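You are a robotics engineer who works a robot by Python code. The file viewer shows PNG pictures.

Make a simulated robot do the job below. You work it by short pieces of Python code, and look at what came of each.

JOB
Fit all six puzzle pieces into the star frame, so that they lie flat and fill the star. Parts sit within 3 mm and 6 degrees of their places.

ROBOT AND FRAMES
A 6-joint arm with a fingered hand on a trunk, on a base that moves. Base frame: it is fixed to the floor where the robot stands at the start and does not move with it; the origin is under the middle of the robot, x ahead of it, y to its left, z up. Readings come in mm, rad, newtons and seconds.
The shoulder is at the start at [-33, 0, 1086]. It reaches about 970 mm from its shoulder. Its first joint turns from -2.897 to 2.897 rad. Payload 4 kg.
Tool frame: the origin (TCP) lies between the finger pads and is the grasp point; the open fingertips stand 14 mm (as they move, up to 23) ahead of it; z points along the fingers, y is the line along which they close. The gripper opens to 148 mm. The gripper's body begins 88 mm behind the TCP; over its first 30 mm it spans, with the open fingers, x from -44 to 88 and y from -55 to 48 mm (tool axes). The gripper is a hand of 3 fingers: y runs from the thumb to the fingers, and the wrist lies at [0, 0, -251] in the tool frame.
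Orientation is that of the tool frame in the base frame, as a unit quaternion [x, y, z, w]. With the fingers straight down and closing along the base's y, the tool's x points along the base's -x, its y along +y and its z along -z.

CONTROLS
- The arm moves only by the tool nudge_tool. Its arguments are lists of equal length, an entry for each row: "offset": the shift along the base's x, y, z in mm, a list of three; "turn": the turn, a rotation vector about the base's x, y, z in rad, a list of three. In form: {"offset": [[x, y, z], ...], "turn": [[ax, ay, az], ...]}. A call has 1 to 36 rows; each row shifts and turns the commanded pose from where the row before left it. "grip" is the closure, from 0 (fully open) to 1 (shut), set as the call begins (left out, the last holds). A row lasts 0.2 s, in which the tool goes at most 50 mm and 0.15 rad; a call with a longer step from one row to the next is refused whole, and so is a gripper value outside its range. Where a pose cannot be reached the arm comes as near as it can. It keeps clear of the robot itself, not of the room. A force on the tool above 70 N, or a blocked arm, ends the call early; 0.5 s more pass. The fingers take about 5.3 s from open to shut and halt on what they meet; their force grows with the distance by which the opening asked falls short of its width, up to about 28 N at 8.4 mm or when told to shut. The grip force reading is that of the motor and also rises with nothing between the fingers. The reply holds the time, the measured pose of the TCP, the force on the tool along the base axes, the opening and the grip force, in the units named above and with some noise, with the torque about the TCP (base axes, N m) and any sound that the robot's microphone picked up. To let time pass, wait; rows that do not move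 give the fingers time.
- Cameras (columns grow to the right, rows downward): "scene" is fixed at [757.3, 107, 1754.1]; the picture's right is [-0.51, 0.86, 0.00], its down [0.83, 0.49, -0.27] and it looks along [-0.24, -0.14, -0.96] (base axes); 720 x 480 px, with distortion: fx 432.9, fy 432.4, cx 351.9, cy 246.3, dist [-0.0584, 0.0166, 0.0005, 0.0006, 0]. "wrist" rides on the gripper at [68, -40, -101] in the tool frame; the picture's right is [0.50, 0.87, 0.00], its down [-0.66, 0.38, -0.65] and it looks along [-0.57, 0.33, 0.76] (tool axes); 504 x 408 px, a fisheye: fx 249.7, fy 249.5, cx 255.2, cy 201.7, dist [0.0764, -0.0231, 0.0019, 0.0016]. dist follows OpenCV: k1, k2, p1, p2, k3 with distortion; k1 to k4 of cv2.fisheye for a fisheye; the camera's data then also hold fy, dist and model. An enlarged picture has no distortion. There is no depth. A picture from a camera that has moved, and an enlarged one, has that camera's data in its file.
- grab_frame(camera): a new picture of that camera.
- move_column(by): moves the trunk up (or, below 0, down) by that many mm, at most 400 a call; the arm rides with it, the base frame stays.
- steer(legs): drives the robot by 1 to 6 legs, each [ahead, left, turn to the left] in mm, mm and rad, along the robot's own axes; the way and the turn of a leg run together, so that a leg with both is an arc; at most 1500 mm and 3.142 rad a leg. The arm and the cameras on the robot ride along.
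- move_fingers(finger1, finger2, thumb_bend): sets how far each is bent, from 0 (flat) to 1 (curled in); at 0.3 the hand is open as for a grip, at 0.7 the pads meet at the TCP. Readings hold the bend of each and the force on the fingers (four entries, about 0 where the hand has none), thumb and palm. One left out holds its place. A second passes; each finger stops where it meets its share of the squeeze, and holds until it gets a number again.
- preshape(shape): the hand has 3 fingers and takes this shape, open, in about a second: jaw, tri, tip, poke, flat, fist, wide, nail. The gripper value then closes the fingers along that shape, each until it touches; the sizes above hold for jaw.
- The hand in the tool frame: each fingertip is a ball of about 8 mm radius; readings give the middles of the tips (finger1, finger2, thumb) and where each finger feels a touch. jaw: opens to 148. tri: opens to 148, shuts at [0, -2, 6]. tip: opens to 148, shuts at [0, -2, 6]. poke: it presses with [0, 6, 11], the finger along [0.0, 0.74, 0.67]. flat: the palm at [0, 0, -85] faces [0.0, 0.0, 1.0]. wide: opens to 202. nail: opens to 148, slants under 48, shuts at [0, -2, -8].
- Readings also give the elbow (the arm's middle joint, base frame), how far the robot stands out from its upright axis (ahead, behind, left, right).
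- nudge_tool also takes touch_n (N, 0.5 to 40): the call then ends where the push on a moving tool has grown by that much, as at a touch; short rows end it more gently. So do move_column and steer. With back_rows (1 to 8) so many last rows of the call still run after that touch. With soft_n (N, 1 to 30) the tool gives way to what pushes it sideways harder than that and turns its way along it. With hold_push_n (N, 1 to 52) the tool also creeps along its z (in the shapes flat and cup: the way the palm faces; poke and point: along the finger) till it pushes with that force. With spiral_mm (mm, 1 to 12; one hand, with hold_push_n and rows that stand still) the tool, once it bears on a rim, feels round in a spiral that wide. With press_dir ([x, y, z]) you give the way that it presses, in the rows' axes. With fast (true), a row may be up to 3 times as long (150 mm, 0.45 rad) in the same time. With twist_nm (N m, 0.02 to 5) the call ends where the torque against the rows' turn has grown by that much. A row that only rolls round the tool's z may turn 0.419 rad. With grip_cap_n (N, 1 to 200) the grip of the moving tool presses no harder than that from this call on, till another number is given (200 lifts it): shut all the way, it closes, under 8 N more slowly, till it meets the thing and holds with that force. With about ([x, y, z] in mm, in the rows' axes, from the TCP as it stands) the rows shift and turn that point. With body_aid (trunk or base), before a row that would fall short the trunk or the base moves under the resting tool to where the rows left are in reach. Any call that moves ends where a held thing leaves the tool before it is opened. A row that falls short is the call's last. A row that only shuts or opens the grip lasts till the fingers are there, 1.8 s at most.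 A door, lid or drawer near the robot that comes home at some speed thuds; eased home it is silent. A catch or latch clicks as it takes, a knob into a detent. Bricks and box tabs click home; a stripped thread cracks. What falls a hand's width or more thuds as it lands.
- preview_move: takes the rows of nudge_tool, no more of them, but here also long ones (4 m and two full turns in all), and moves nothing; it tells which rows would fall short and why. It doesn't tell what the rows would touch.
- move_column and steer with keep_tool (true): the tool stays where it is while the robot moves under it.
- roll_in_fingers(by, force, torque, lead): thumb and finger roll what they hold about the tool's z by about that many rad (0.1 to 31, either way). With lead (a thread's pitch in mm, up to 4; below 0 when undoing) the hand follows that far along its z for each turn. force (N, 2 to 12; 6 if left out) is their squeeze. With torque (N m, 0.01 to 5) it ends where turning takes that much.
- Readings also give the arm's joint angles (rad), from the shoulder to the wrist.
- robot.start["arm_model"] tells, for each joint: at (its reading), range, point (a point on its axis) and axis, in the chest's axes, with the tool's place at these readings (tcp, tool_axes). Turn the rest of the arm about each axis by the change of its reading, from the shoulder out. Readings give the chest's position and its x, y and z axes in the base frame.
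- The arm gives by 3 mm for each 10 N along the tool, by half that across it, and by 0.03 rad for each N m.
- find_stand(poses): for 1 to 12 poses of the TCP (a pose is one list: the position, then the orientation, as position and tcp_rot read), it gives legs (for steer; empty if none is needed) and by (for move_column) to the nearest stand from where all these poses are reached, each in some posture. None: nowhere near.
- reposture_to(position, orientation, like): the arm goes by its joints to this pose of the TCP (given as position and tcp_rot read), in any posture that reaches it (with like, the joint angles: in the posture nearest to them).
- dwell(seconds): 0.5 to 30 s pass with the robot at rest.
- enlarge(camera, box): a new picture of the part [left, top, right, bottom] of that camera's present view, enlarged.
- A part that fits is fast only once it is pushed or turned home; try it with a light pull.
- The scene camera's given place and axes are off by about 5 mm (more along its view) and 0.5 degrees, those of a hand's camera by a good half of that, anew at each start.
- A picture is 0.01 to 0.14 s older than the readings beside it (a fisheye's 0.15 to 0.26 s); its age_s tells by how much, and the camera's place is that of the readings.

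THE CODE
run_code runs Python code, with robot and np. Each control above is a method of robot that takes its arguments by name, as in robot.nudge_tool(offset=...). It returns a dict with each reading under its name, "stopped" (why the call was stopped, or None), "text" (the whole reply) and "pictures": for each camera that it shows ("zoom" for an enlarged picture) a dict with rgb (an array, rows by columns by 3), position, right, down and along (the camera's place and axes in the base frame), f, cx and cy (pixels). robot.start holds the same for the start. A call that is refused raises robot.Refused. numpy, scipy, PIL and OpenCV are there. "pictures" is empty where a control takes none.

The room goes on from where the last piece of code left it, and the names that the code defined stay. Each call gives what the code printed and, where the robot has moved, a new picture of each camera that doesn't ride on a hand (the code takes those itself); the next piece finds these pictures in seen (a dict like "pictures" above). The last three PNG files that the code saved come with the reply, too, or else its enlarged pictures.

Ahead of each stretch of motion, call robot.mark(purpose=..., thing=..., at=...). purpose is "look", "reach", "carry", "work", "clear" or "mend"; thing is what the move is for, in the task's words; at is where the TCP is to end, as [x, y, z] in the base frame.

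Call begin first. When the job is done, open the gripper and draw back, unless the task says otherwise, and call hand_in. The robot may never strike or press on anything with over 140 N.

Request:
begin()

```text
The code runs in /workdir/runs/start0.
time_s: 0.0
position: [348.5, -291.5, 1049.9]
tcp_rot: [0.0, 1.0, 0.0, 0.0]
contact_force: [0.1, 1.1, -0.8]
wrist_torque: [-0.03, 0.01, -0.02]
grip_width: 147.8
grasp_force: 0.1
shape: jaw
bend: [0.3, 0.3, 0.3]
finger forces: [0.0, 0.0, 0.0, 0.0, 0.0, 0.1]
fingertips: [[71.5, 41.3, 5.5], [-71.4, 41.3, 5.9], [0.4, -81.7, 5.6]]
joint angles: [0.705, 0.199, 0.0, 1.731, 0.119, 1.089, -2.325]
elbow: [110.0, -70.9, 1428.5]
trunk travel left (down, up): [-238.0, 78.0]
robot x, y, heading: [1.5, -0.3, 0.004]
stands out: [431.0, 298.0, 354.0, 382.0]
chest position: [-61.8, -0.0, 1092.2]
chest axes: [[0.9869, 0.0, -0.1615], [0.0, 1.0, 0.0], [0.1615, 0.0, 0.9869]]
at 0 s; pictures: scene
```

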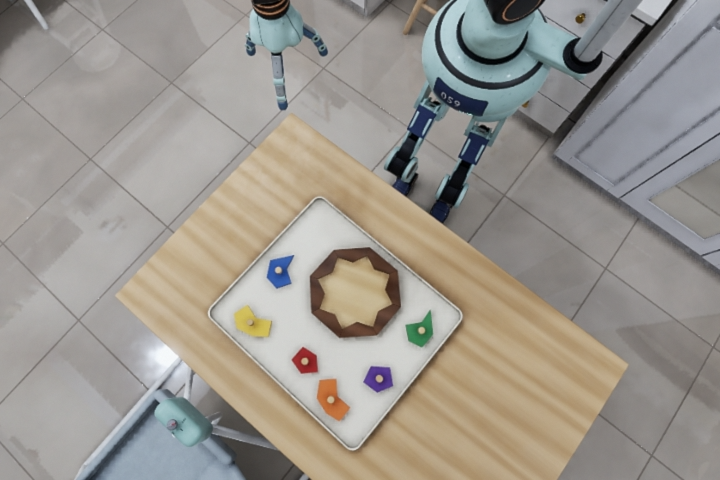

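```python
from PIL import Image
import cv2
print(robot.start.keys())
s=robot.start['pictures']['scene']
print({k:v for k,v in s.items() if k!='rgb'})
print(robot.start['arm_model'])
z=robot.enlarge(camera='scene',box=[200,185,480,460])
p=z['pictures']['zoom']
print({k:v for k,v in p.items() if k!='rgb'},p['rgb'].shape)
Image.fromarray(p['rgb']).save('a.png')
w=robot.grab_frame(camera='wrist')
p=w['pictures']['wrist']
print({k:v for k,v in p.items() if k!='rgb'},p['rgb'].shape)
Image.fromarray(p['rgb']).save('b.png')
```

```text
dict_keys(['stopped', 'text', 'time_s', 'position', 'tcp_rot', 'contact_force', 'wrist_torque', 'grip_width', 'grasp_force', 'shape', 'bend', 'finger forces', 'fingertips', 'joint angles', 'elbow', 'trunk travel left (down, up)', 'robot x, y, heading', 'stands out', 'chest position', 'chest axes', 'pictures', 'arm_model'])
{'position': array([ 757.3,  107. , 1754.1]), 'right': array([-0.5062,  0.8624,  0.    ]), 'down': array([ 0.8298,  0.4871, -0.2726]), 'along': array([-0.2351, -0.138 , -0.9621]), 'f': 432.9, 'cx': 351.9, 'cy': 246.3, 'fy': 432.4, 'dist': array([-0.0584,  0.0166,  0.0005,  0.0006,  0.    ]), 'model': 'radial', 'age_s': 0.038}
{'at': [0.70581, 0.19949, 0.0, 1.73102, 0.11868, 1.08978, -2.32513], 'range': [[-2.86234, 2.86234], [-1.46608, 2.05949], [0.0, 0.0], [0.03491, 2.56563], [-2.86234, 2.86234], [-2.00713, 2.00713], [-3.00197, 3.00197]], 'point': [[30.0, 0.0, -167.5], [30.0, 0.0, 0.0], [46.9, -14.4, 110.1], [114.8, -72.3, 359.4], [203.8, -148.1, 356.1], [371.2, -290.8, 273.4], [382.6, -290.8, 204.3]], 'axis': [[0.0, 0.0, -1.0], [0.6486, 0.7611, 0.0], [0.0, 0.0, 0.0], [0.6486, 0.7611, 0.0], [0.7124, -0.6071, -0.3519], [0.6757, 0.7288, 0.1108], [0.1619, -0.0001, -0.9868]], 'slides': [False, False, False, False, False, False, False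], 'tcp': [411.8, -290.8, 26.0], 'tool_axes': [[-0.9868, -0.0001, -0.1619], [0.0, 1.0, -0.0001], [0.1619, -0.0001, -0.9868]]}
{'position': array([ 757.3,  107. , 1754.1]), 'right': array([-0.5062,  0.8624,  0.    ]), 'down': array([ 0.8298,  0.4871, -0.2726]), 'along': array([-0.2351, -0.138 , -0.9621]), 'f': 745.0, 'cx': 381.2, 'cy': 106.5, 'age_s': 0.038} (482, 720, 3)
{'position': array([ 278.6, -330.7, 1152.2]), 'right': array([-0.4999,  0.8661,  0.001 ]), 'down': array([0.6554, 0.3775, 0.6542]), 'along': array([ 0.5662,  0.3276, -0.7563]), 'f': 249.7, 'cx': 255.2, 'cy': 201.7, 'fy': 249.5, 'dist': array([ 0.0764, -0.0231,  0.0019,  0.0016]), 'model': 'fisheye', 'age_s': 0.173} (408, 504, 3)
at 0 s; pictures: a.png, b.png
```

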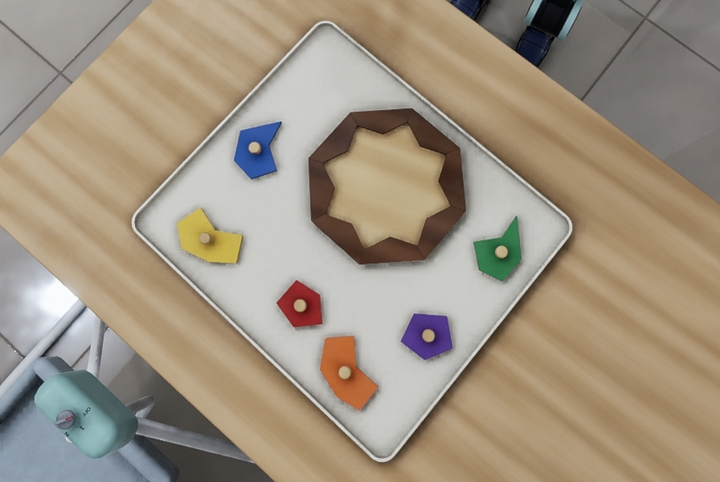

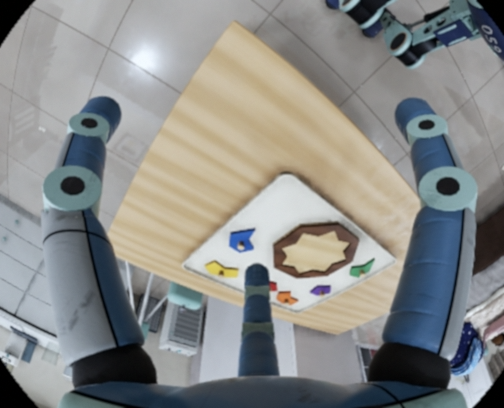

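```python
import pickle
Z={}
cent={'frame':(355,292),'blue':(280,271),'yellow':(252,322),'red':(305,361),'orange':(332,399),'purple':(379,379),'green':(421,329)}
for k,(u,v) in cent.items():
    h=52 if k=='frame' else 40
    z=robot.enlarge(camera='scene',box=[u-h*1.5,v-h,u+h*1.5,v+h])
    Z[k]=z['pictures']['zoom']
    print(k,Z[k]['f'],Z[k]['cx'],Z[k]['cy'],Z[k]['rgb'].shape, Z[k]['along'])
Image.fromarray(Z['frame']['rgb']).resize((1440,960),Image.BICUBIC).save('a.png')
ims=[Z[k]['rgb'][:480,120:600] for k in ['blue','yellow','red','orange','purple','green']]
Image.fromarray(np.vstack([np.hstack(ims[:3]),np.hstack(ims[3:])])).save('b.png')
z=robot.enlarge(camera='wrist',box=[175,160,405,330])
W0=z['pictures']['zoom']
print({k:v for k,v in W0.items() if k!='rgb'},W0['rgb'].shape)
Image.fromarray(W0['rgb']).save('c.png')
```

```text
frame 1989.1 345.6 29.6 (482, 720, 3) [-0.2351 -0.138  -0.9621]
blue 2578.3 790.9 92.7 (482, 720, 3) [-0.2351 -0.138  -0.9621]
yellow 2556.4 955.8 -210.7 (482, 720, 3) [-0.2351 -0.138  -0.9621]
red 2557.0 640.5 -442.5 (482, 720, 3) [-0.2351 -0.138  -0.9621]
orange 2540.8 478.9 -664.6 (482, 720, 3) [-0.2351 -0.138  -0.9621]
purple 2554.2 198.2 -548.9 (482, 720, 3) [-0.2351 -0.138  -0.9621]
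green 2572.8 -53.9 -254.4 (482, 720, 3) [-0.2351 -0.138  -0.9621]
{'position': array([ 278.6, -330.7, 1152.2]), 'right': array([-0.4999,  0.8661,  0.001 ]), 'down': array([0.6554, 0.3775, 0.6542]), 'along': array([ 0.5662,  0.3276, -0.7563]), 'f': 466.4, 'cx': 166.0, 'cy': 150.6, 'age_s': 0.173} (504, 504, 3)
at 0 s; pictures: a.png, b.png, c.png
```

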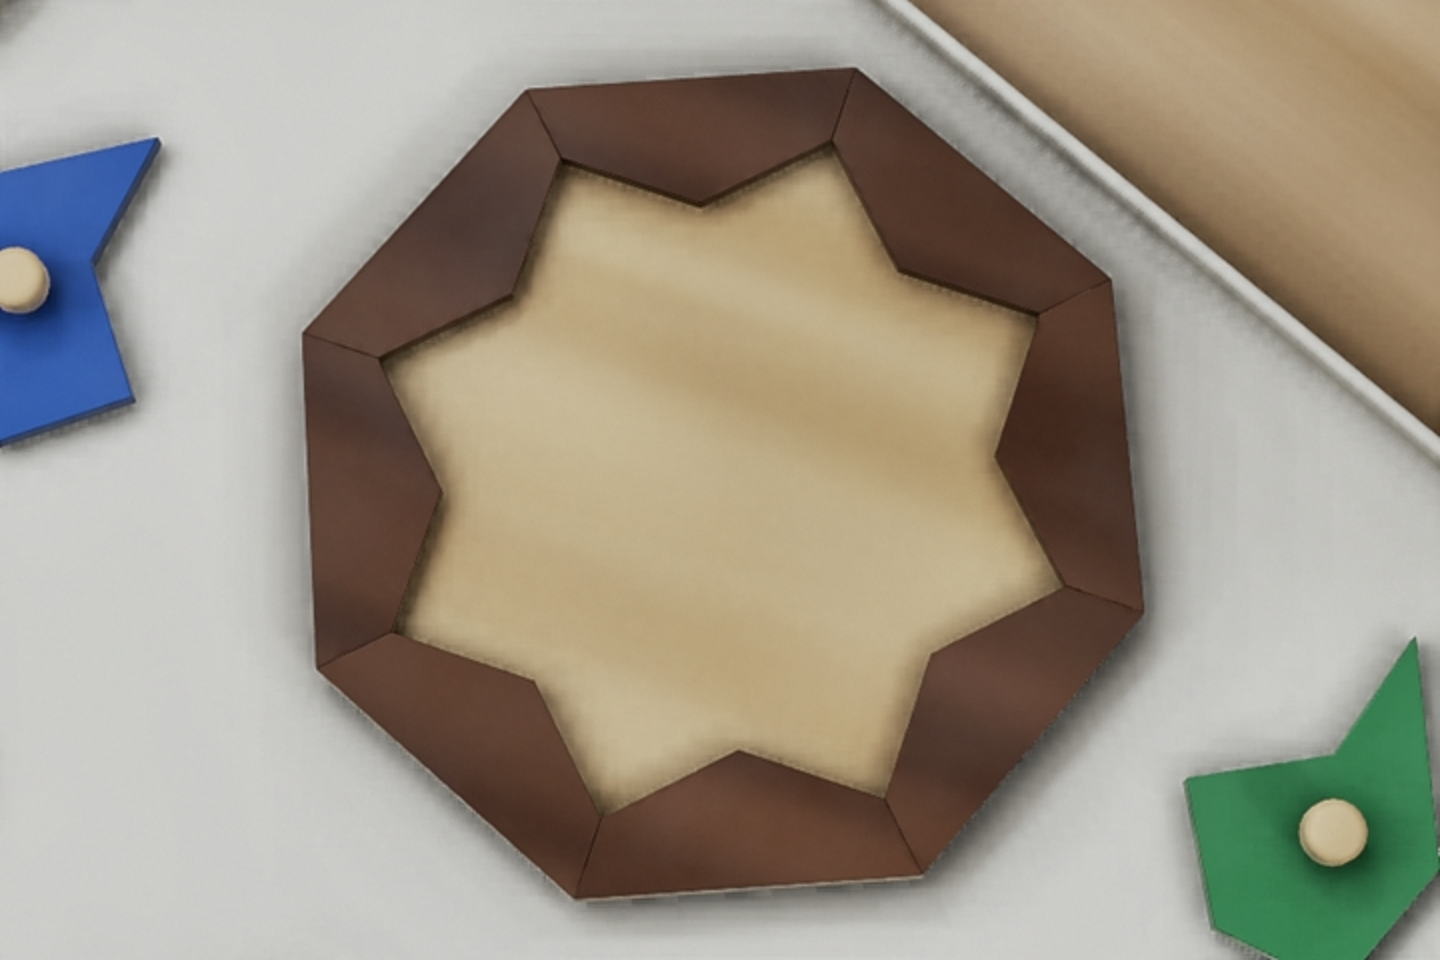

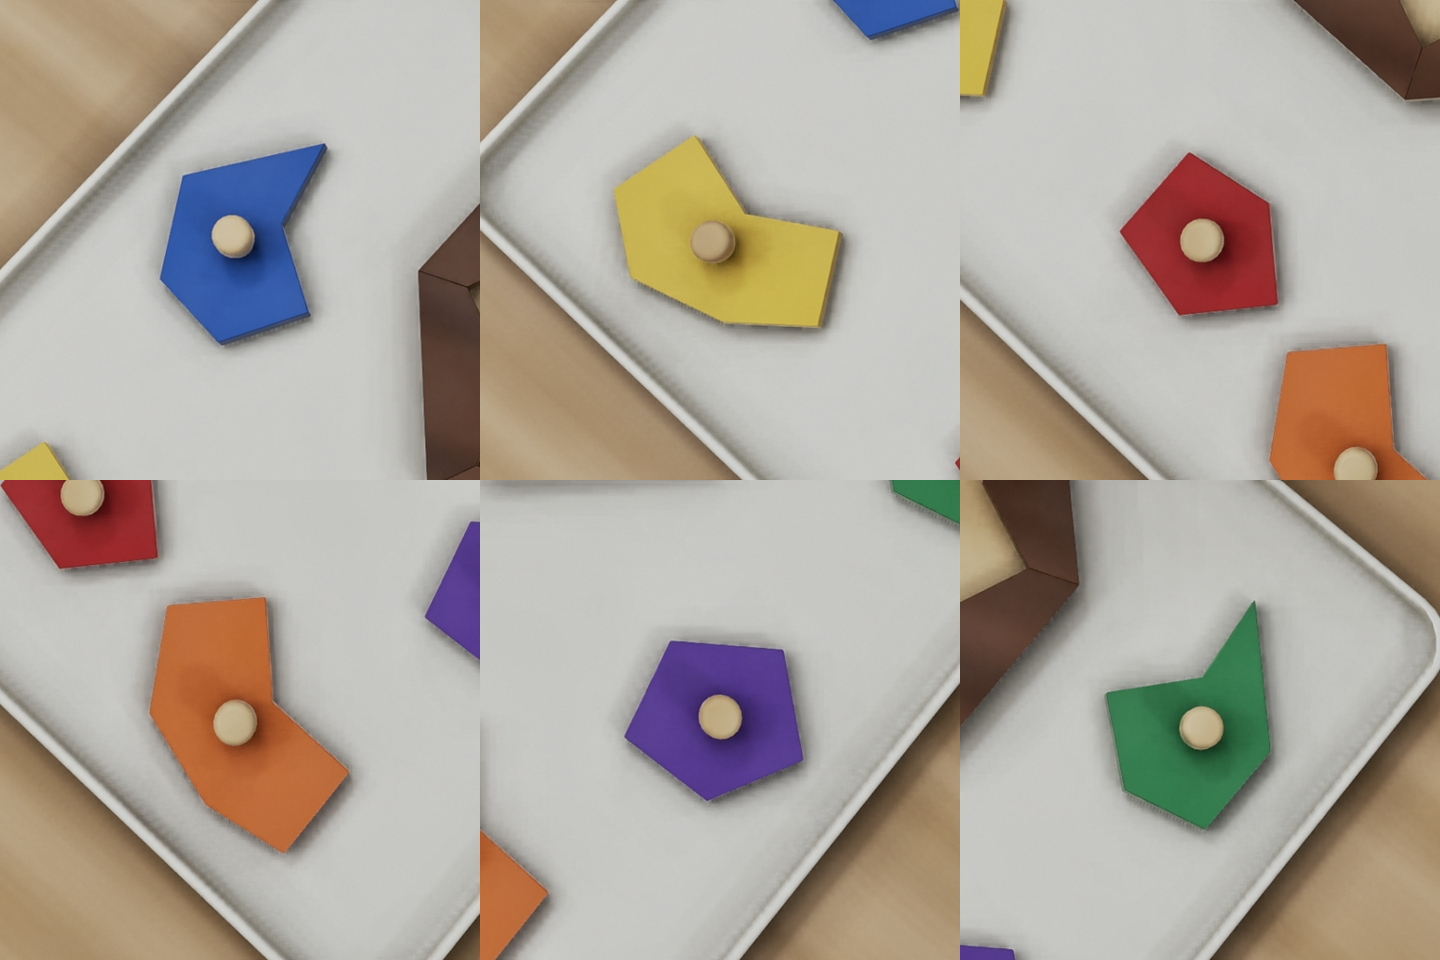

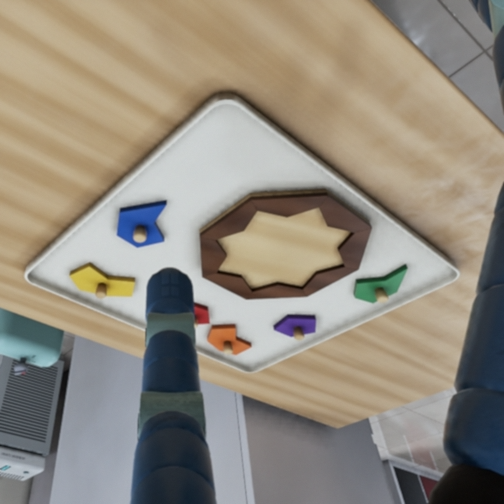

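```python
WZ={}
for k,b in {'frame':[268,205,364,295],'blue':[200,205,280,285],'green':[305,240,385,320]}.items():
    WZ[k]=robot.enlarge(camera='wrist',box=b)['pictures']['zoom']
    print({kk:v for kk,v in WZ[k].items() if kk!='rgb'},WZ[k]['rgb'].shape)
for k,n in zip(WZ,'abc'):
    im=Image.fromarray(WZ[k]['rgb']); im.resize((im.width*2,im.height*2),Image.BICUBIC).save(n+'.png')
```

```text
{'position': array([ 278.6, -330.7, 1152.2]), 'right': array([-0.4999,  0.8661,  0.001 ]), 'down': array([0.6554, 0.3775, 0.6542]), 'along': array([ 0.5662,  0.3276, -0.7563]), 'f': 1182.0, 'cx': -60.6, 'cy': 1.5, 'age_s': 0.173} (504, 504, 3)
{'position': array([ 278.6, -330.7, 1152.2]), 'right': array([-0.4999,  0.8661,  0.001 ]), 'down': array([0.6554, 0.3775, 0.6542]), 'along': array([ 0.5662,  0.3276, -0.7563]), 'f': 1504.1, 'cx': 348.1, 'cy': -20.4, 'age_s': 0.173} (504, 504, 3)
{'position': array([ 278.6, -330.7, 1152.2]), 'right': array([-0.4999,  0.8661,  0.001 ]), 'down': array([0.6554, 0.3775, 0.6542]), 'along': array([ 0.5662,  0.3276, -0.7563]), 'f': 1266.0, 'cx': -256.6, 'cy': -193.5, 'age_s': 0.173} (504, 504, 3)
at 0 s; pictures: a.png, b.png, c.png
```

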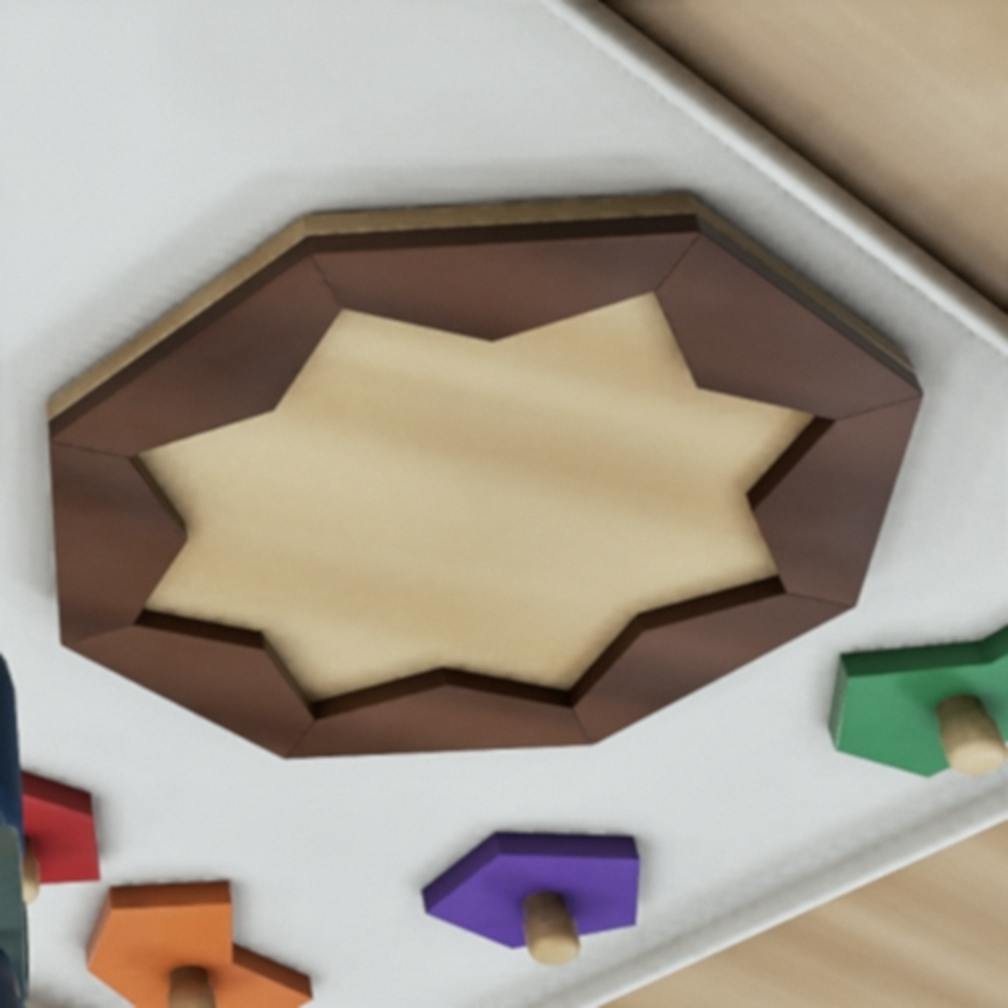

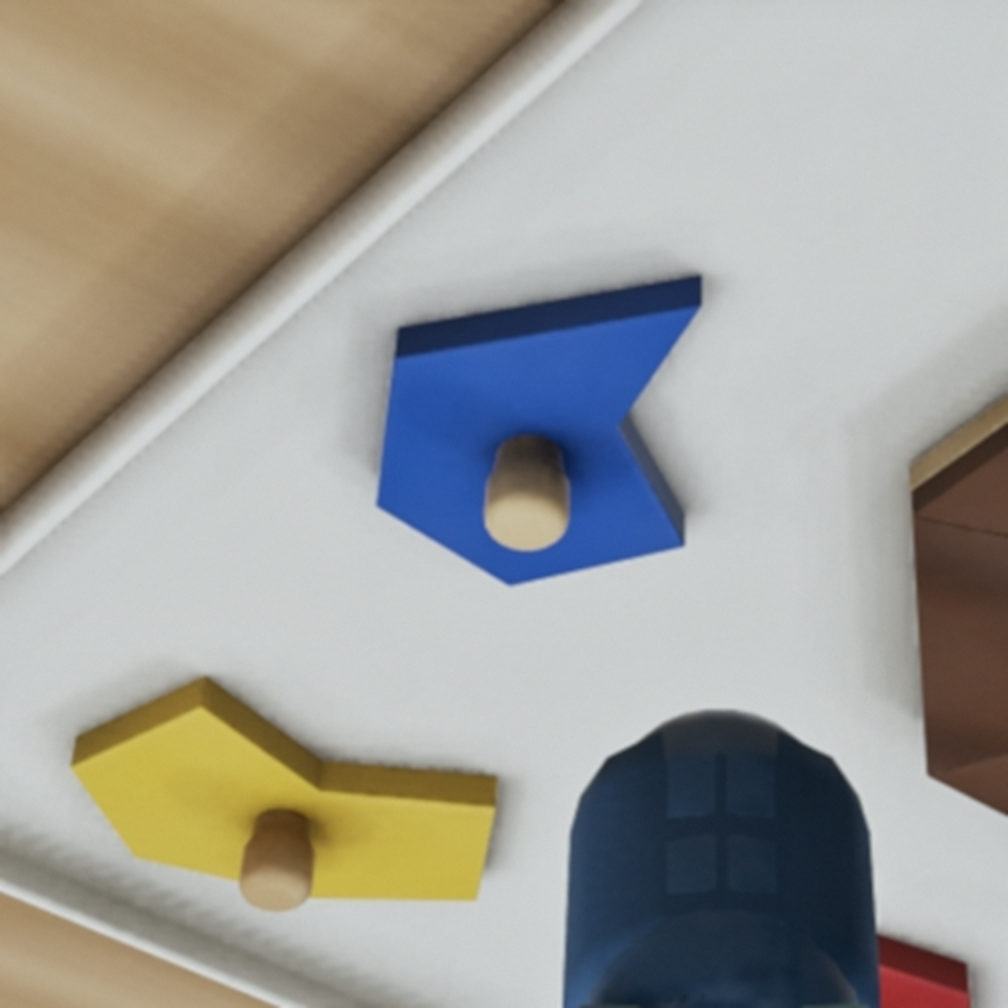

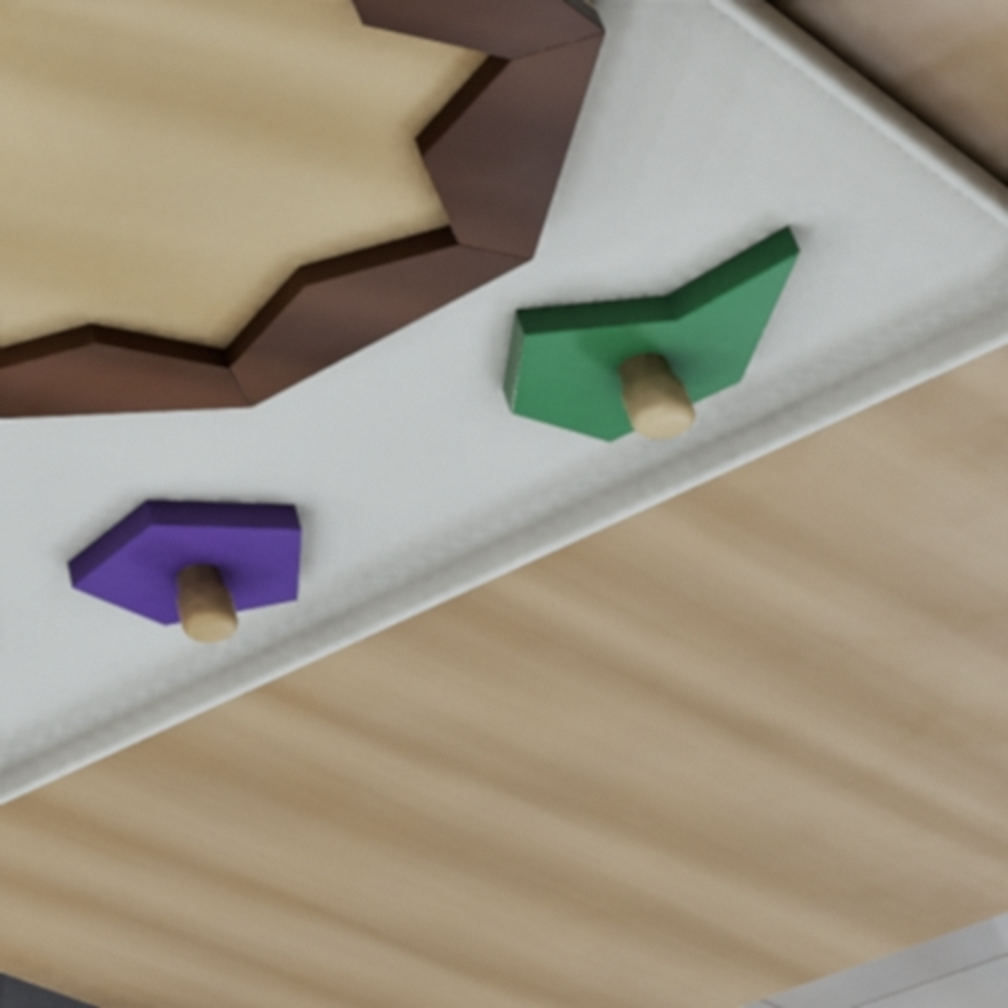

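```python
def ray(p,u,v):
    d=np.array(p['along'])+np.array(p['right'])*(u-p['cx'])/p['f']+np.array(p['down'])*(v-p['cy'])/p['f']
    return np.array(p['position'],float),d/np.linalg.norm(d)
def onz(p,u,v,z):
    o,d=ray(p,u,v); return o+d*(z-o[2])/d[2]
def proj(p,X):
    X=np.atleast_2d(X)-np.array(p['position'])
    w=X@p['along']
    return np.stack([p['cx']+p['f']*(X@p['right'])/w,p['cy']+p['f']*(X@p['down'])/w],1)
def tri(*rs):
    A=np.zeros((3,3));b=np.zeros(3)
    for o,d in rs:
        M=np.eye(3)-np.outer(d,d);A+=M;b+=M@o
    X=np.linalg.solve(A,b)
    return X,[np.linalg.norm((np.eye(3)-np.outer(d,d))@(X-o)) for o,d in rs]
h=lambda q:((q[0]+.5)/2-.5,(q[1]+.5)/2-.5)
S_out=[(527,90),(856,68),(1111,280),(1143,611),(923,874),(576,898),(317,667),(303,332)]
W_out=[(311,253),(699,232),(922,394),(856,604),(593,743),(286,757),(62,643),(50,440)]
S_tip=[(562,158),(833,141),(1039,314),(1065,586),(885,798),(603,816),(392,632),(380,358)]
W_tip=[(342,309),(655,293),(834,419),(784,593),(573,706),(315,718),(136,623),(133,456)]
S_in=[(700,203),(899,269),(995,456),(931,654),(738,750),(535,681),(441,491),(511,294)]
np.set_printoptions(precision=2,suppress=True,linewidth=150)
for a,b in zip(S_out+S_tip,W_out+W_tip):
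    print(tri(ray(Z['frame'],*h(a)),ray(WZ['frame'],*h(b))))
SP={'blue':[(183,176),(324,144),(283,226),(307,314),(220,342),(160,278)],
'yellow':[(695,136),(744,214),(838,231),(818,325),(724,321),(631,277),(614,189)],
'red':[(1189,152),(1269,204),(1277,303),(1180,315),(1120,231)],
'orange':[(167,605),(265,597),(272,702),(348,771),(285,852),(206,805),(150,712)],
'purple':[(670,641),(783,650),(803,759),(708,801),(625,737)],
'green':[(1107,693),(1203,677),(1255,600),(1270,751),(1206,829),(1125,791)]}
off={'blue':(0,0),'yellow':(480,0),'red':(960,0),'orange':(0,480),'purple':(480,480),'green':(960,480)}
SK={'blue':(232,235),'yellow':(712,241),'red':(1201,240),'orange':(234,722),'purple':(720,717),'green':(1202,728)}
for k in SP:
    SP[k]=np.array(SP[k],float)-off[k]+[120,0]; SK[k]=np.array(SK[k],float)-off[k]+[120,0]
print('blue')
for a,b in zip(SP['blue'],[(396,358),(702,304),(621,427),(684,545),(511,585),(377,504)]):
    print(tri(ray(Z['blue'],*a),ray(WZ['blue'],*h(b))))
print('knob',tri(ray(Z['blue'],*SK['blue']),ray(WZ['blue'],*h((527,518)))))
print('yknob',tri(ray(Z['yellow'],*SK['yellow']),ray(WZ['blue'],*h((275,885)))))
print('green')
for a,b in zip(SP['green'],[(523,332),(672,318),(799,250),(742,380),(611,441),(513,411)]):
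    print(tri(ray(Z['green'],*a),ray(WZ['green'],*h(b))))
print('knob',tri(ray(Z['green'],*SK['green']),ray(WZ['green'],*h((665,420)))))
print('pknob',tri(ray(Z['purple'],*SK['purple']),ray(WZ['green'],*h((210,626)))))
```

```text
(array([553.7 , -62.14, 803.1 ]), [np.float64(2.017019663783639), np.float64(2.017019663783583)])
(array([507.46,   5.7 , 802.9 ]), [np.float64(1.788014945650932), np.float64(1.7880149456508332)])
(array([522.41,  86.57, 803.01]), [np.float64(1.3879501218484436), np.float64(1.3879501218486596)])
(array([589.26, 132.37, 803.31]), [np.float64(0.9857154666939221), np.float64(0.9857154666940694)])
(array([669.82, 117.19, 803.76]), [np.float64(1.2526718584338108), np.float64(1.2526718584336565)])
(array([715.75,  49.7 , 804.1 ]), [np.float64(1.306033765103285), np.float64(1.3060337651032863)])
(array([700.77, -31.32, 804.35]), [np.float64(1.5642488843821505), np.float64(1.5642488843822018)])
(array([633.72, -77.51, 804.31]), [np.float64(1.9581159603870892), np.float64(1.958115960387107)])
(array([564.38, -45.69, 803.5 ]), [np.float64(2.0853091891255238), np.float64(2.0853091891256077)])
(array([526.55,  10.23, 803.32]), [np.float64(1.6287854717104309), np.float64(1.6287854717105574)])
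(array([538.8 ,  75.46, 803.18]), [np.float64(1.4278576852417664), np.float64(1.427857685241728)])
(array([593.95, 113.05, 803.92]), [np.float64(1.493248247076604), np.float64(1.4932482470766142)])
(array([658.98, 100.82, 803.73]), [np.float64(1.203788367562739), np.float64(1.2037883675627976)])
(array([696.47,  45.27, 804.17]), [np.float64(1.5897800940770634), np.float64(1.5897800940770135)])
(array([684.5 , -20.05, 804.28]), [np.float64(1.2654152385484876), np.float64(1.265415238548409)])
(array([629.49, -57.67, 804.11]), [np.float64(1.578316724859689), np.float64(1.5783167248596717)])
blue
(array([ 647.7 , -175.67,  799.07]), [np.float64(2.122497952051784), np.float64(2.1224979520518263)])
(array([ 609.75, -135.95,  798.39]), [np.float64(1.9206824026459315), np.float64(1.920682402645908)])
(array([ 644.85, -132.23,  798.45]), [np.float64(2.097950190133418), np.float64(2.0979501901334494)])
(array([ 668.69, -105.85,  798.39]), [np.float64(1.8220793570237193), np.float64(1.8220793570237073)])
(array([ 694.35, -128.42,  799.11]), [np.float64(2.177269558046019), np.float64(2.1772695580459875)])
(array([ 685.21, -161.16,  799.35]), [np.float64(2.013391753263766), np.float64(2.013391753263905)])
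knob (array([ 659.11, -143.08,  813.45]), [np.float64(2.0738475979083497), np.float64(2.07384759790832)])
yknob (array([ 787.26, -132.82,  813.97]), [np.float64(2.1442832559932046), np.float64(2.144283255993246)])
green
(array([618.7 , 161.18, 797.37]), [np.float64(1.128812257489912), np.float64(1.1288122574897042)])
(array([595.97, 188.71, 797.36]), [np.float64(1.457358570956315), np.float64(1.4573585709562091)])
(array([560.9 , 192.38, 797.75]), [np.float64(0.9965302733320394), np.float64(0.9965302733320854)])
(array([606.57, 222.9 , 797.99]), [np.float64(0.467105015133729), np.float64(0.4671050151335425)])
(array([643.11, 215.6 , 798.08]), [np.float64(0.6461740333344959), np.float64(0.646174033334505)])
(array([645.95, 183.99, 797.59]), [np.float64(0.5456172163372084), np.float64(0.5456172163372424)])
knob (array([614.11, 196.19, 813.35]), [np.float64(0.3992344610077199), np.float64(0.3992344610078355)])
pknob (array([747.14, 166.29, 814.  ]), [np.float64(0.6866832002871265), np.float64(0.6866832002872487)])
at 0 s; pictures: none, as the robot has not moved
```

```python
ZF=803.6; ZP=798.3
star=[]
for t,i in zip(S_tip,S_in):
    star+= [onz(Z['frame'],*h(t),ZF)[:2],onz(Z['frame'],*h(i),ZF)[:2]]
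star=np.array(star); C0=star.mean(0)
print(C0,np.linalg.norm(star-C0,axis=1),np.degrees(np.arctan2(*(star-C0).T[::-1])))
outer=np.array([onz(Z['frame'],*h(t),ZF)[:2] for t in S_out]); print(np.linalg.norm(outer-C0,axis=1))
def area(P): return .5*np.sum(P[:,0]*np.roll(P[:,1],-1)-P[:,1]*np.roll(P[:,0],-1))
def cen(P):
    c=P[:,0]*np.roll(P[:,1],-1)-P[:,1]*np.roll(P[:,0],-1)
    return ((P+np.roll(P,-1,0))*c[:,None]).sum(0)/(6*area(P))
def desc(P):
    e=np.roll(P,-1,0)-P; L=np.linalg.norm(e,axis=1); a=np.arctan2(e[:,1],e[:,0])
    ang=180-np.degrees((a-np.roll(a,1)+np.pi)%(2*np.pi)-np.pi)*np.sign(area(P))
    return L,ang
print(area(star),desc(star))
PP={};KK={}
for k in SP:
    PP[k]=np.array([onz(Z[k],*q,ZP)[:2] for q in SP[k]]); KK[k]=onz(Z[k],*SK[k],814)[:2]
    print(k,area(PP[k]),'cen',cen(PP[k]),'knob',KK[k]); print('  ',*desc(PP[k]))
print(sum(area(PP[k]) for k in PP))
# heights
for p,top,bot,z in [(WZ['blue'],(702,304),(700,275),ZP),(WZ['blue'],(396,358),(399,328),ZP),(WZ['frame'],(699,232),(696,213),ZF),(WZ['frame'],(699,232),(692,193),ZF),(WZ['frame'],(445,684),(444,667),ZF)]:
    X=onz(p,*h(top),z); print(z-tri((X,np.array([0,0,1.])),ray(p,*h(bot)))[0][2])
print(44/2560*950, 86/2/1504*np.dot(np.array([659,-143,813])-WZ['blue']['position'],WZ['blue']['along']))
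import importlib.util; print(importlib.util.find_spec('shapely'),importlib.util.find_spec('matplotlib'))
```

```text
[610.74  28.69] [87.13 66.83 87.12 66.68 87.17 66.7  87.2  66.8  86.98 66.69 86.47 66.78 87.21 67.23 87.04 67.07] [-123.26 -145.62 -168.49  169.05  146.85  123.67  101.92   79.33   57.01   34.11   11.83  -10.72  -33.27  -55.56  -78.27 -100.36]
[106.63 106.74 106.89 106.63 106.62 106.42 106.75 107.01]
-17812.726717863952 (array([35.89, 36.43, 36.04, 35.8 , 36.84, 35.34, 36.19, 35.75, 36.42, 35.39, 35.64, 36.17, 35.7 , 36.07, 35.43, 36.38]), array([ 90.96, 224.17,  90.45, 225.63,  90.18, 225.23,  89.54, 224.74,  90.66, 223.75,  91.52, 223.9 ,  90.64, 223.4 ,  91.42, 223.8 ]))
blue -3005.4500656941746 cen [ 657.82 -141.54] knob [ 658.08 -141.14]
   [54.85 35.26 35.48 33.93 34.14 40.23] [112.81  52.6  221.17  91.22 115.95 126.25]
yellow -3390.1120470664428 cen [ 786.44 -131.72] knob [ 786.22 -130.87]
   [35.27 35.76 34.62 34.6  38.72 33.44 34.95] [ 90.35 225.18  90.77  96.91 158.1  129.34 109.35]
red -2126.7119454765725 cen [795.11  14.02] knob [795.2   14.11]
   [34.82 34.65 34.92 36.88 36.82] [ 98.98 127.91  90.75 121.05 101.31]
orange -3386.835291549043 cen [833.65 101.37] knob [833.5  101.15]
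   [35.3  35.83 35.56 34.6  31.91 37.07 36.72] [102.76  90.1  225.01  90.85 100.69 152.31 138.3 ]
purple -2434.735509695711 cen [746.37 167.07] knob [746.65 166.77]
   [40.79 37.9  36.9  36.43 36.9 ] [112.1  103.85 103.14 120.91 100.  ]
green -2691.1815705185727 cen [613.49 196.62] knob [613.89 196.37]
   [35.98 34.94 55.09 37.08 31.83 35.62] [ 90.67 224.71  38.84 135.6  106.53 123.65]
-17035.026430000515
6.82740293762572
7.056917144581689
5.29313585067564
11.019809564938782
4.982404302991085
16.328125 15.250417739361703
None None
at 0 s; pictures: none, as the robot has not moved
```

```python
from scipy.spatial.transform import Rotation as Rot
from scipy.optimize import least_squares
def R2(a): return np.array([[np.cos(a),-np.sin(a)],[np.sin(a),np.cos(a)]])
def rigid(A,B):
    a=A.mean(0);b=B.mean(0);H=(A-a).T@(B-b); th=np.arctan2(H[0,1]-H[1,0],H[0,0]+H[1,1])
    return th,b-R2(th)@a
# piece vertex -> star vertex index (0 = split tip)
MAP={'blue':{1:0,2:1,3:2,4:3},'yellow':{6:3,0:4,1:5,2:6,3:7},'red':{1:7,2:8,3:9},'orange':{0:9,1:10,2:11,3:12,4:13},'green':{5:13,0:14,1:15,2:16}}
for s_ in range(8):
    T={};Q={}
    for k,m in MAP.items():
        th,t=rigid(PP[k][list(m)],star[[(j+2*s_)%16 for j in m.values()]]); T[k]=th; Q[k]=PP[k]@R2(th).T+t
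    inner=np.array([(Q['blue'][0]+Q['green'][3])/2,(Q['blue'][5]+Q['yellow'][5])/2,(Q['yellow'][4]+Q['red'][0])/2,(Q['red'][4]+Q['orange'][6])/2,(Q['orange'][5]+Q['green'][4])/2])
    res=[]
    for r in range(5):
        th,t=rigid(np.roll(PP['purple'],-r,0),inner); res.append(np.abs(np.roll(PP['purple'],-r,0)@R2(th).T+t-inner).max())
    th,t=rigid(PP['purple'],inner); T['purple']=th; Q['purple']=PP['purple']@R2(th).T+t
    print(s_,{k:(round(np.degrees(v)),cen(Q[k]).round().tolist()) for k,v in T.items()},round(sum(abs(np.degrees(v)) for v in T.values())),np.array(res))
sc=robot.start['pictures']['scene']
def sray(u,v,z):
    K=np.array([[sc['f'],0,sc['cx']],[0,sc['fy'],sc['cy']],[0,0,1]])
    x,y=cv2.undistortPoints(np.array([[[u,v]]],float),K,sc['dist'])[0,0]
    d=sc['along']+x*sc['right']+y*sc['down']; return sc['position']+d*(z-sc['position'][2])/d[2]
print([sray(*q,788) for q in [(291,114),(628,364),(116,295)]])
print('feet',sray(400,195,0),sray(437,222,0),'knees',sray(390,168,350),sray(445,200,350),'belly',sray(455,113,950))
poses=[[*KK[k],814,0,1,0,0] for k in KK]+[[560,29,820,0,1,0,0],[660,29,860,0,1,0,0]]
print(robot.find_stand(poses=poses))
```

```text
0 {'blue': (97, [564.0, 6.0]), 'yellow': (-54, [580.0, 71.0]), 'red': (-25, [639.0, 73.0]), 'orange': (-158, [662.0, 19.0]), 'green': (17, [614.0, -25.0]), 'purple': (2, [612.0, 28.0])} 353 [1.83 6.37 5.16 4.59 4.84]
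1 {'blue': (52, [562.0, 46.0]), 'yellow': (-99, [619.0, 80.0]), 'red': (-70, [662.0, 40.0]), 'orange': (157, [641.0, -15.0]), 'green': (-28, [575.0, -11.0]), 'purple': (-43, [611.0, 28.0])} 448 [1.27 5.09 5.25 3.97 6.52]
2 {'blue': (7, [589.0, 75.0]), 'yellow': (-144, [653.0, 59.0]), 'red': (-115, [655.0, 0.0]), 'orange': (111, [602.0, -23.0]), 'green': (-73, [557.0, 26.0]), 'purple': (-88, [610.0, 28.0])} 538 [1.53 6.07 5.36 4.52 4.7 ]
3 {'blue': (-38, [628.0, 77.0]), 'yellow': (172, [662.0, 20.0]), 'red': (-160, [622.0, -23.0]), 'orange': (66, [568.0, -1.0]), 'green': (-117, [571.0, 65.0]), 'purple': (-133, [610.0, 28.0])} 686 [1.5  5.16 4.84 4.32 6.26]
4 {'blue': (-83, [657.0, 51.0]), 'yellow': (126, [641.0, -14.0]), 'red': (155, [583.0, -16.0]), 'orange': (21, [559.0, 38.0]), 'green': (-162, [608.0, 82.0]), 'purple': (-178, [610.0, 29.0])} 726 [1.89 6.43 5.1  4.66 4.65]
5 {'blue': (-127, [659.0, 11.0]), 'yellow': (81, [602.0, -23.0]), 'red': (110, [560.0, 17.0]), 'orange': (-23, [581.0, 72.0]), 'green': (152, [646.0, 68.0]), 'purple': (137, [610.0, 29.0])} 631 [1.38 5.1  5.37 4.   6.63]
6 {'blue': (-173, [633.0, -18.0]), 'yellow': (36, [568.0, -2.0]), 'red': (65, [567.0, 57.0]), 'orange': (-69, [620.0, 80.0]), 'green': (108, [664.0, 31.0]), 'purple': (92, [611.0, 29.0])} 542 [1.57 6.11 5.33 4.55 4.7 ]
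7 {'blue': (142, [594.0, -20.0]), 'yellow': (-9, [559.0, 37.0]), 'red': (20, [600.0, 80.0]), 'orange': (-113, [654.0, 59.0]), 'green': (62, [651.0, -7.0]), 'purple': (47, [612.0, 29.0])} 394 [1.4  4.94 5.11 4.18 6.27]
[array([ 296.22, -344.47,  788.  ]), array([445.96, 629.23, 788.  ]), array([ 894.22, -438.41,  788.  ])]
feet [ 21.42 -81.54   0.  ] [ 50.32 115.24   0.  ] knees [  95.12 -124.35  350.  ] [104.85 100.52 350.  ] belly [193.83  31.47 950.  ]
{'stopped': None, 'text': 'legs: [[150.0, 150.0, 0.0], [0.0, 0.0, 1.571]]\nby: 0.0', 'legs': [[150.0, 150.0, 0.0], [0.0, 0.0, 1.571]], 'by': 0.0, 'pictures': {}}
at 0 s; pictures: scene
```

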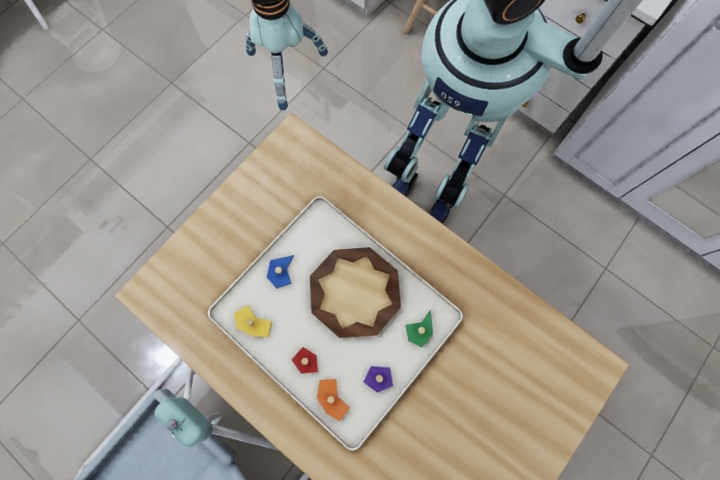

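```python
for k in KK:
    print(k,robot.find_stand(poses=[[*KK[k],814,0,1,0,0],[*KK[k],860,0,1,0,0]])['text'].replace('\n',' '))
p0=np.array(robot.start['position'])
for k in ['blue','orange','yellow']:
    print(k,robot.preview_move(offset=[(np.r_[KK[k],814]-p0).tolist()],turn=[[0,0,0]])['text'])
z=robot.enlarge(camera='scene',box=[340,0,680,230]); ZR=z['pictures']['zoom']
Image.fromarray(ZR['rgb']).resize((1440,964),Image.BICUBIC).save('a.png')
z=robot.enlarge(camera='wrist',box=[320,0,504,130]); WR=z['pictures']['zoom']
Image.fromarray(WR['rgb']).save('b.png')
```

```text
blue legs: [[75.0, -75.0, 0.0]] by: 0.0
yellow legs: [[675.0, -675.0, 0.0]] by: 0.0
red legs: [[150.0, 150.0, 0.0], [0.0, 0.0, 0.524]] by: 0.0
orange legs: [[150.0, 150.0, 0.0], [0.0, 0.0, 1.571]] by: 0.0
purple legs: [[150.0, 150.0, 0.0]] by: 0.0
green legs: [[75.0, 150.0, 0.0]] by: 0.0
blue every row is in reach
fingertips at the last pose, as now bent (base frame): [[587.0, -99.0, 808.0], [729.0, -99.0, 808.0], [658.0, -222.0, 808.0]]
orange would fall short: row 1 (row 1: the arm is stretched; short by 197.0 mm and 0.0 rad; no clear posture reaches the last pose from here; it does with the base 300.0 mm ahead and 0.0 to the left; with body_aid the robot looks for a place from which the rows are in reach)
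fingertips at the last pose, as now bent (base frame): [[762.0, 143.0, 808.0], [904.0, 143.0, 808.0], [833.0, 20.0, 808.0]]
yellow would fall short: row 1 (row 1: the arm is stretched; short by 141.0 mm and 0.0 rad; no clear posture reaches the last pose from here; it does with the base 200.0 mm ahead and 0.0 to the left; with body_aid the robot looks for a place from which the rows are in reach)
fingertips at the last pose, as now bent (base frame): [[715.0, -89.0, 808.0], [857.0, -89.0, 808.0], [786.0, -212.0, 808.0]]
at 0 s; pictures: scene, a.png, b.png
```

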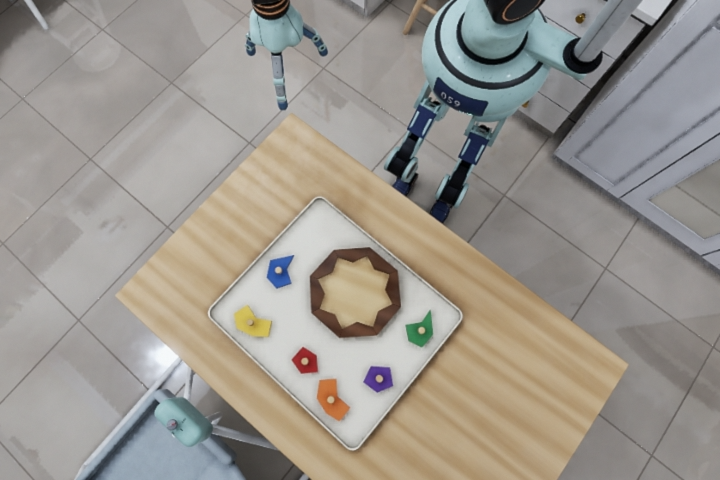

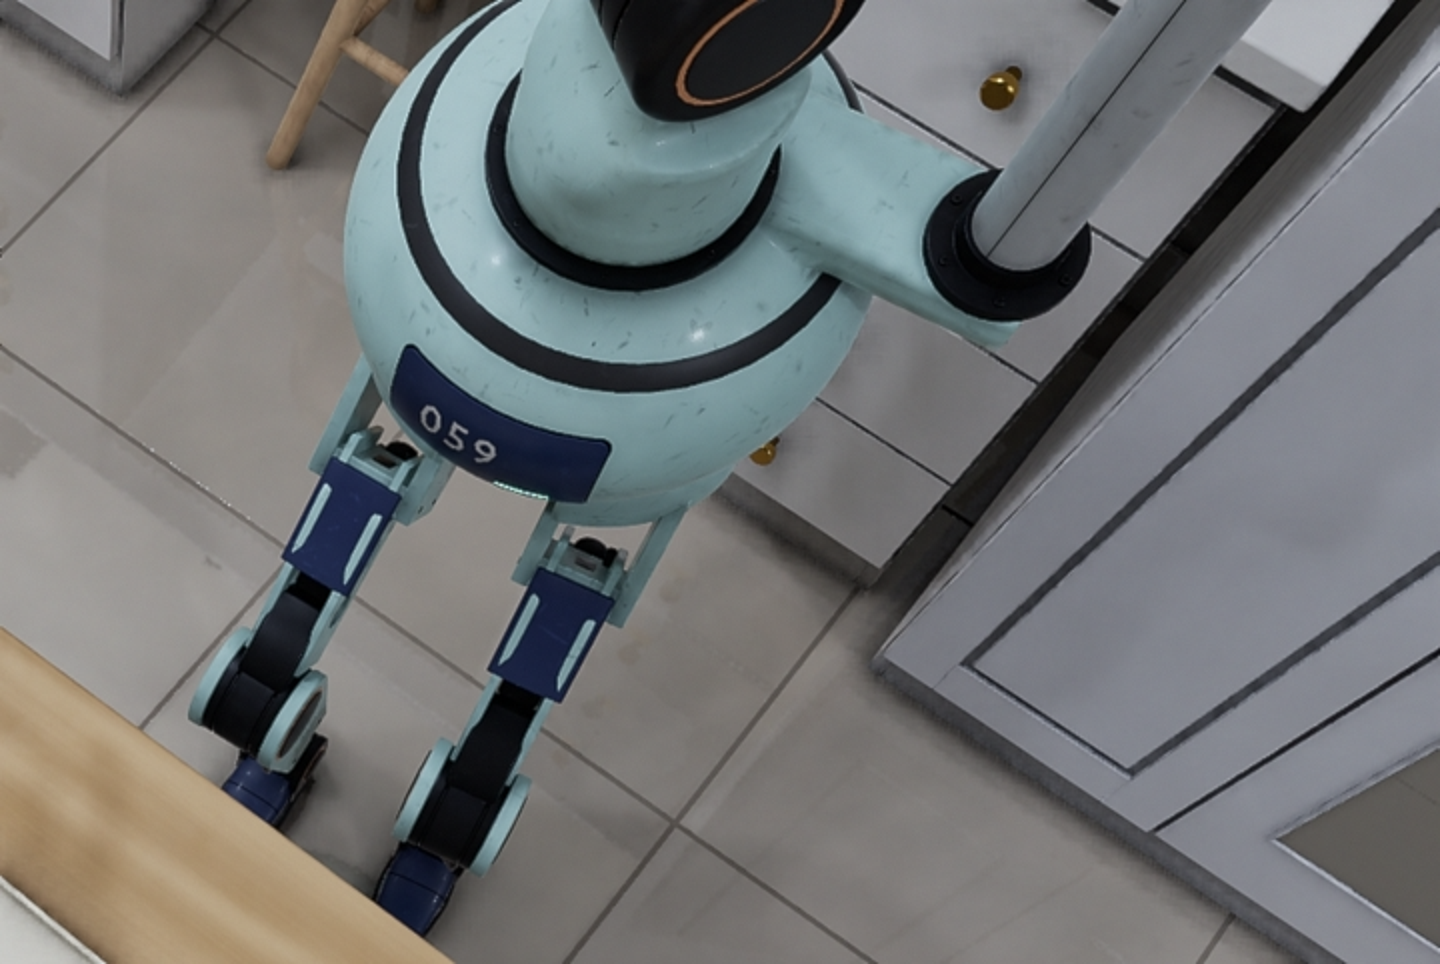

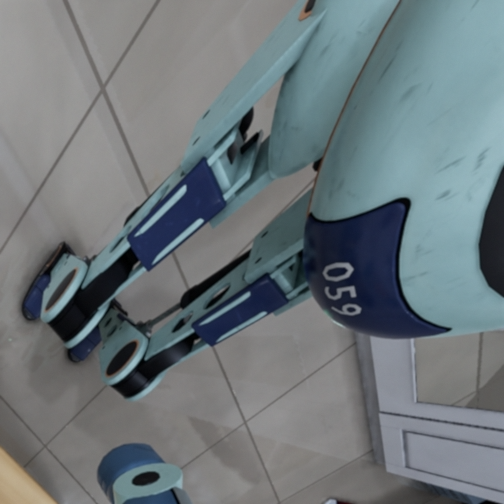

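```python
print('5',tri(ray(ZR,*h((457,436))),ray(WR,343,298)))
print('plate corner',tri(ray(ZR,*h((410,345))),ray(WR,408,200)))
print('plate corner low',tri(ray(ZR,*h((390,405))),ray(WR,311,214)))
print('kneeR',tri(ray(ZR,*h((255,705))),ray(WR,75,315)),'kneeL',tri(ray(ZR,*h((458,812))),ray(WR,135,370)))
print('toeR',tri(ray(ZR,*h((245,810))),ray(WR,30,315)))
for y in [0]:
  for x in [640,660,670,680,690,700,720]:
    print(x,y,robot.preview_move(offset=[(np.r_[x,y,814]-p0).tolist()],turn=[[0,0,0]])['text'].split('\n')[0])
for x in [700,720,740,760,780,800,820,840]:
    print(x,robot.find_stand(poses=[[x,0,814,0,1,0,0]])['text'].replace('\n',' '))
```

```text
5 (array([ 56.97, -12.13, 795.21]), [np.float64(0.792744507369086), np.float64(0.7927445073691058)])
plate corner (array([ 32.09, -64.13, 822.08]), [np.float64(0.347993805137621), np.float64(0.3479938051375851)])
plate corner low (array([ 21.68, -68.15, 745.38]), [np.float64(0.625436864551474), np.float64(0.6254368645515387)])
kneeR (array([ 89.17, -91.85, 392.24]), [np.float64(0.7219004966511275), np.float64(0.7219004966511176)]) kneeL (array([ 80.17, 104.83, 376.67]), [np.float64(0.8994900622086776), np.float64(0.899490062208621)])
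toeR (array([ 63.86, -96.78,  86.68]), [np.float64(17.032322430966325), np.float64(17.032322430966428)])
640 0 every row is in reach
660 0 every row is in reach
670 0 every row is in reach
680 0 every row is in reach
690 0 every row is in reach
700 0 would fall short: row 1 (row 1: the arm is stretched; short by 11.0 mm and 0.0 rad; the last pose is in reach with the trunk moved by 50.0 mm; with body_aid the robot looks for a place from which the rows are in reach)
720 0 would fall short: row 1 (row 1: the arm is stretched; short by 39.0 mm and 0.0 rad; no clear posture reaches the last pose from here; it does with the base 100.0 mm ahead and 0.0 to the left; it does with the tool turned by [0.367, -0.367, 0.0] rad about the base axes; with body_aid the robot looks for a place from which the rows are in reach)
700 legs: [[150.0, 150.0, 0.0]] by: 0.0
720 legs: [[150.0, 150.0, 0.0]] by: 0.0
740 legs: [[150.0, 150.0, 0.0]] by: 0.0
760 legs: [[150.0, 150.0, 0.0]] by: 0.0
780 legs: [[150.0, 150.0, 0.0]] by: 0.0
800 legs: [[150.0, 150.0, 0.0], [0.0, 0.0, 1.047]] by: 0.0
820 legs: [[150.0, 150.0, 0.0], [0.0, 0.0, 1.571]] by: 0.0
840 legs: None by: None
at 0 s; pictures: scene
```

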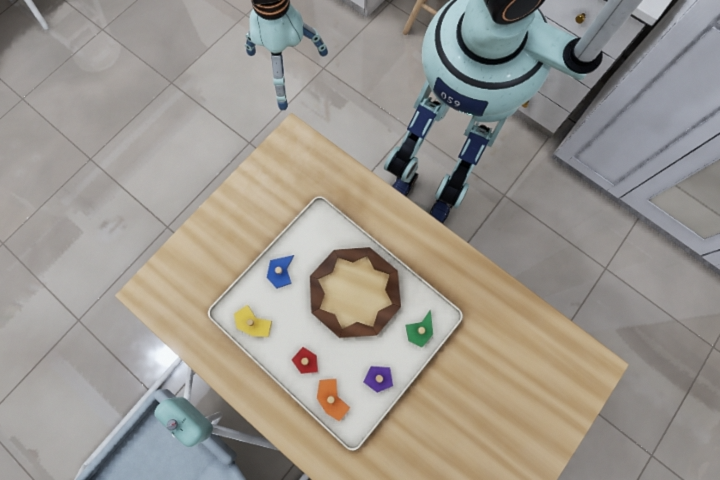

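```python
# more still pictures for averaging before anything is hidden
ZA={}
for k,(u,v) in cent.items():
    hh=52 if k=='frame' else 40
    ps=[robot.enlarge(camera='scene',box=[u-hh*1.5,v-hh,u+hh*1.5,v+hh])['pictures']['zoom'] for i in range(2)]+[Z[k]]
    ZA[k]=dict(ps[0]); ZA[k]['rgb']=np.mean([q['rgb'].astype(np.float32) for q in ps],0)
robot.mark(purpose='reach',thing='yellow puzzle piece',at=[533,-266,1050])
r=robot.steer(legs=[[185,25,0]])
print(r['text'])
w=robot.grab_frame(camera='wrist'); print(w['text']); print(w.keys())
Image.fromarray(w['pictures']['wrist']['rgb']).resize((1008,816),Image.BICUBIC).save('a.png')
```

```text
time_s: 5.9
position: [490.1, -271.6, 1049.4]
tcp_rot: [0.0, 1.0, 0.0, 0.0]
contact_force: [-1.3, 0.7, 0.1]
wrist_torque: [-0.01, 0.0, 0.04]
grip_width: 147.8
grasp_force: 0.1
shape: jaw
bend: [0.3, 0.3, 0.3]
finger forces: [0.0, 0.0, 0.1, 0.1, 0.0, 0.0]
fingertips: [[71.5, 41.3, 5.5], [-71.4, 41.3, 5.9], [0.4, -81.7, 5.6]]
joint angles: [0.705, 0.199, 0.0, 1.731, 0.119, 1.089, -2.325]
elbow: [254.3, -53.0, 1424.7]
trunk travel left (down, up): [-238.0, 78.0]
robot x, y, heading: [141.4, 19.8, 0.002]
stands out: [431.0, 298.0, 354.0, 382.0]
chest position: [79.9, 17.7, 1090.5]
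chest axes: [[0.9869, 0.0, -0.1615], [0.0, 1.0, 0.0], [0.1615, 0.0, 0.9869]]
stops so far: 1
stopped in leg 1: the robot was blocked (the scanner: something stands in the base's way); the commanded pose is now the measured one
taken
dict_keys(['stopped', 'text', 'taken', 'pictures'])
at 6 s; pictures: scene, a.png
```

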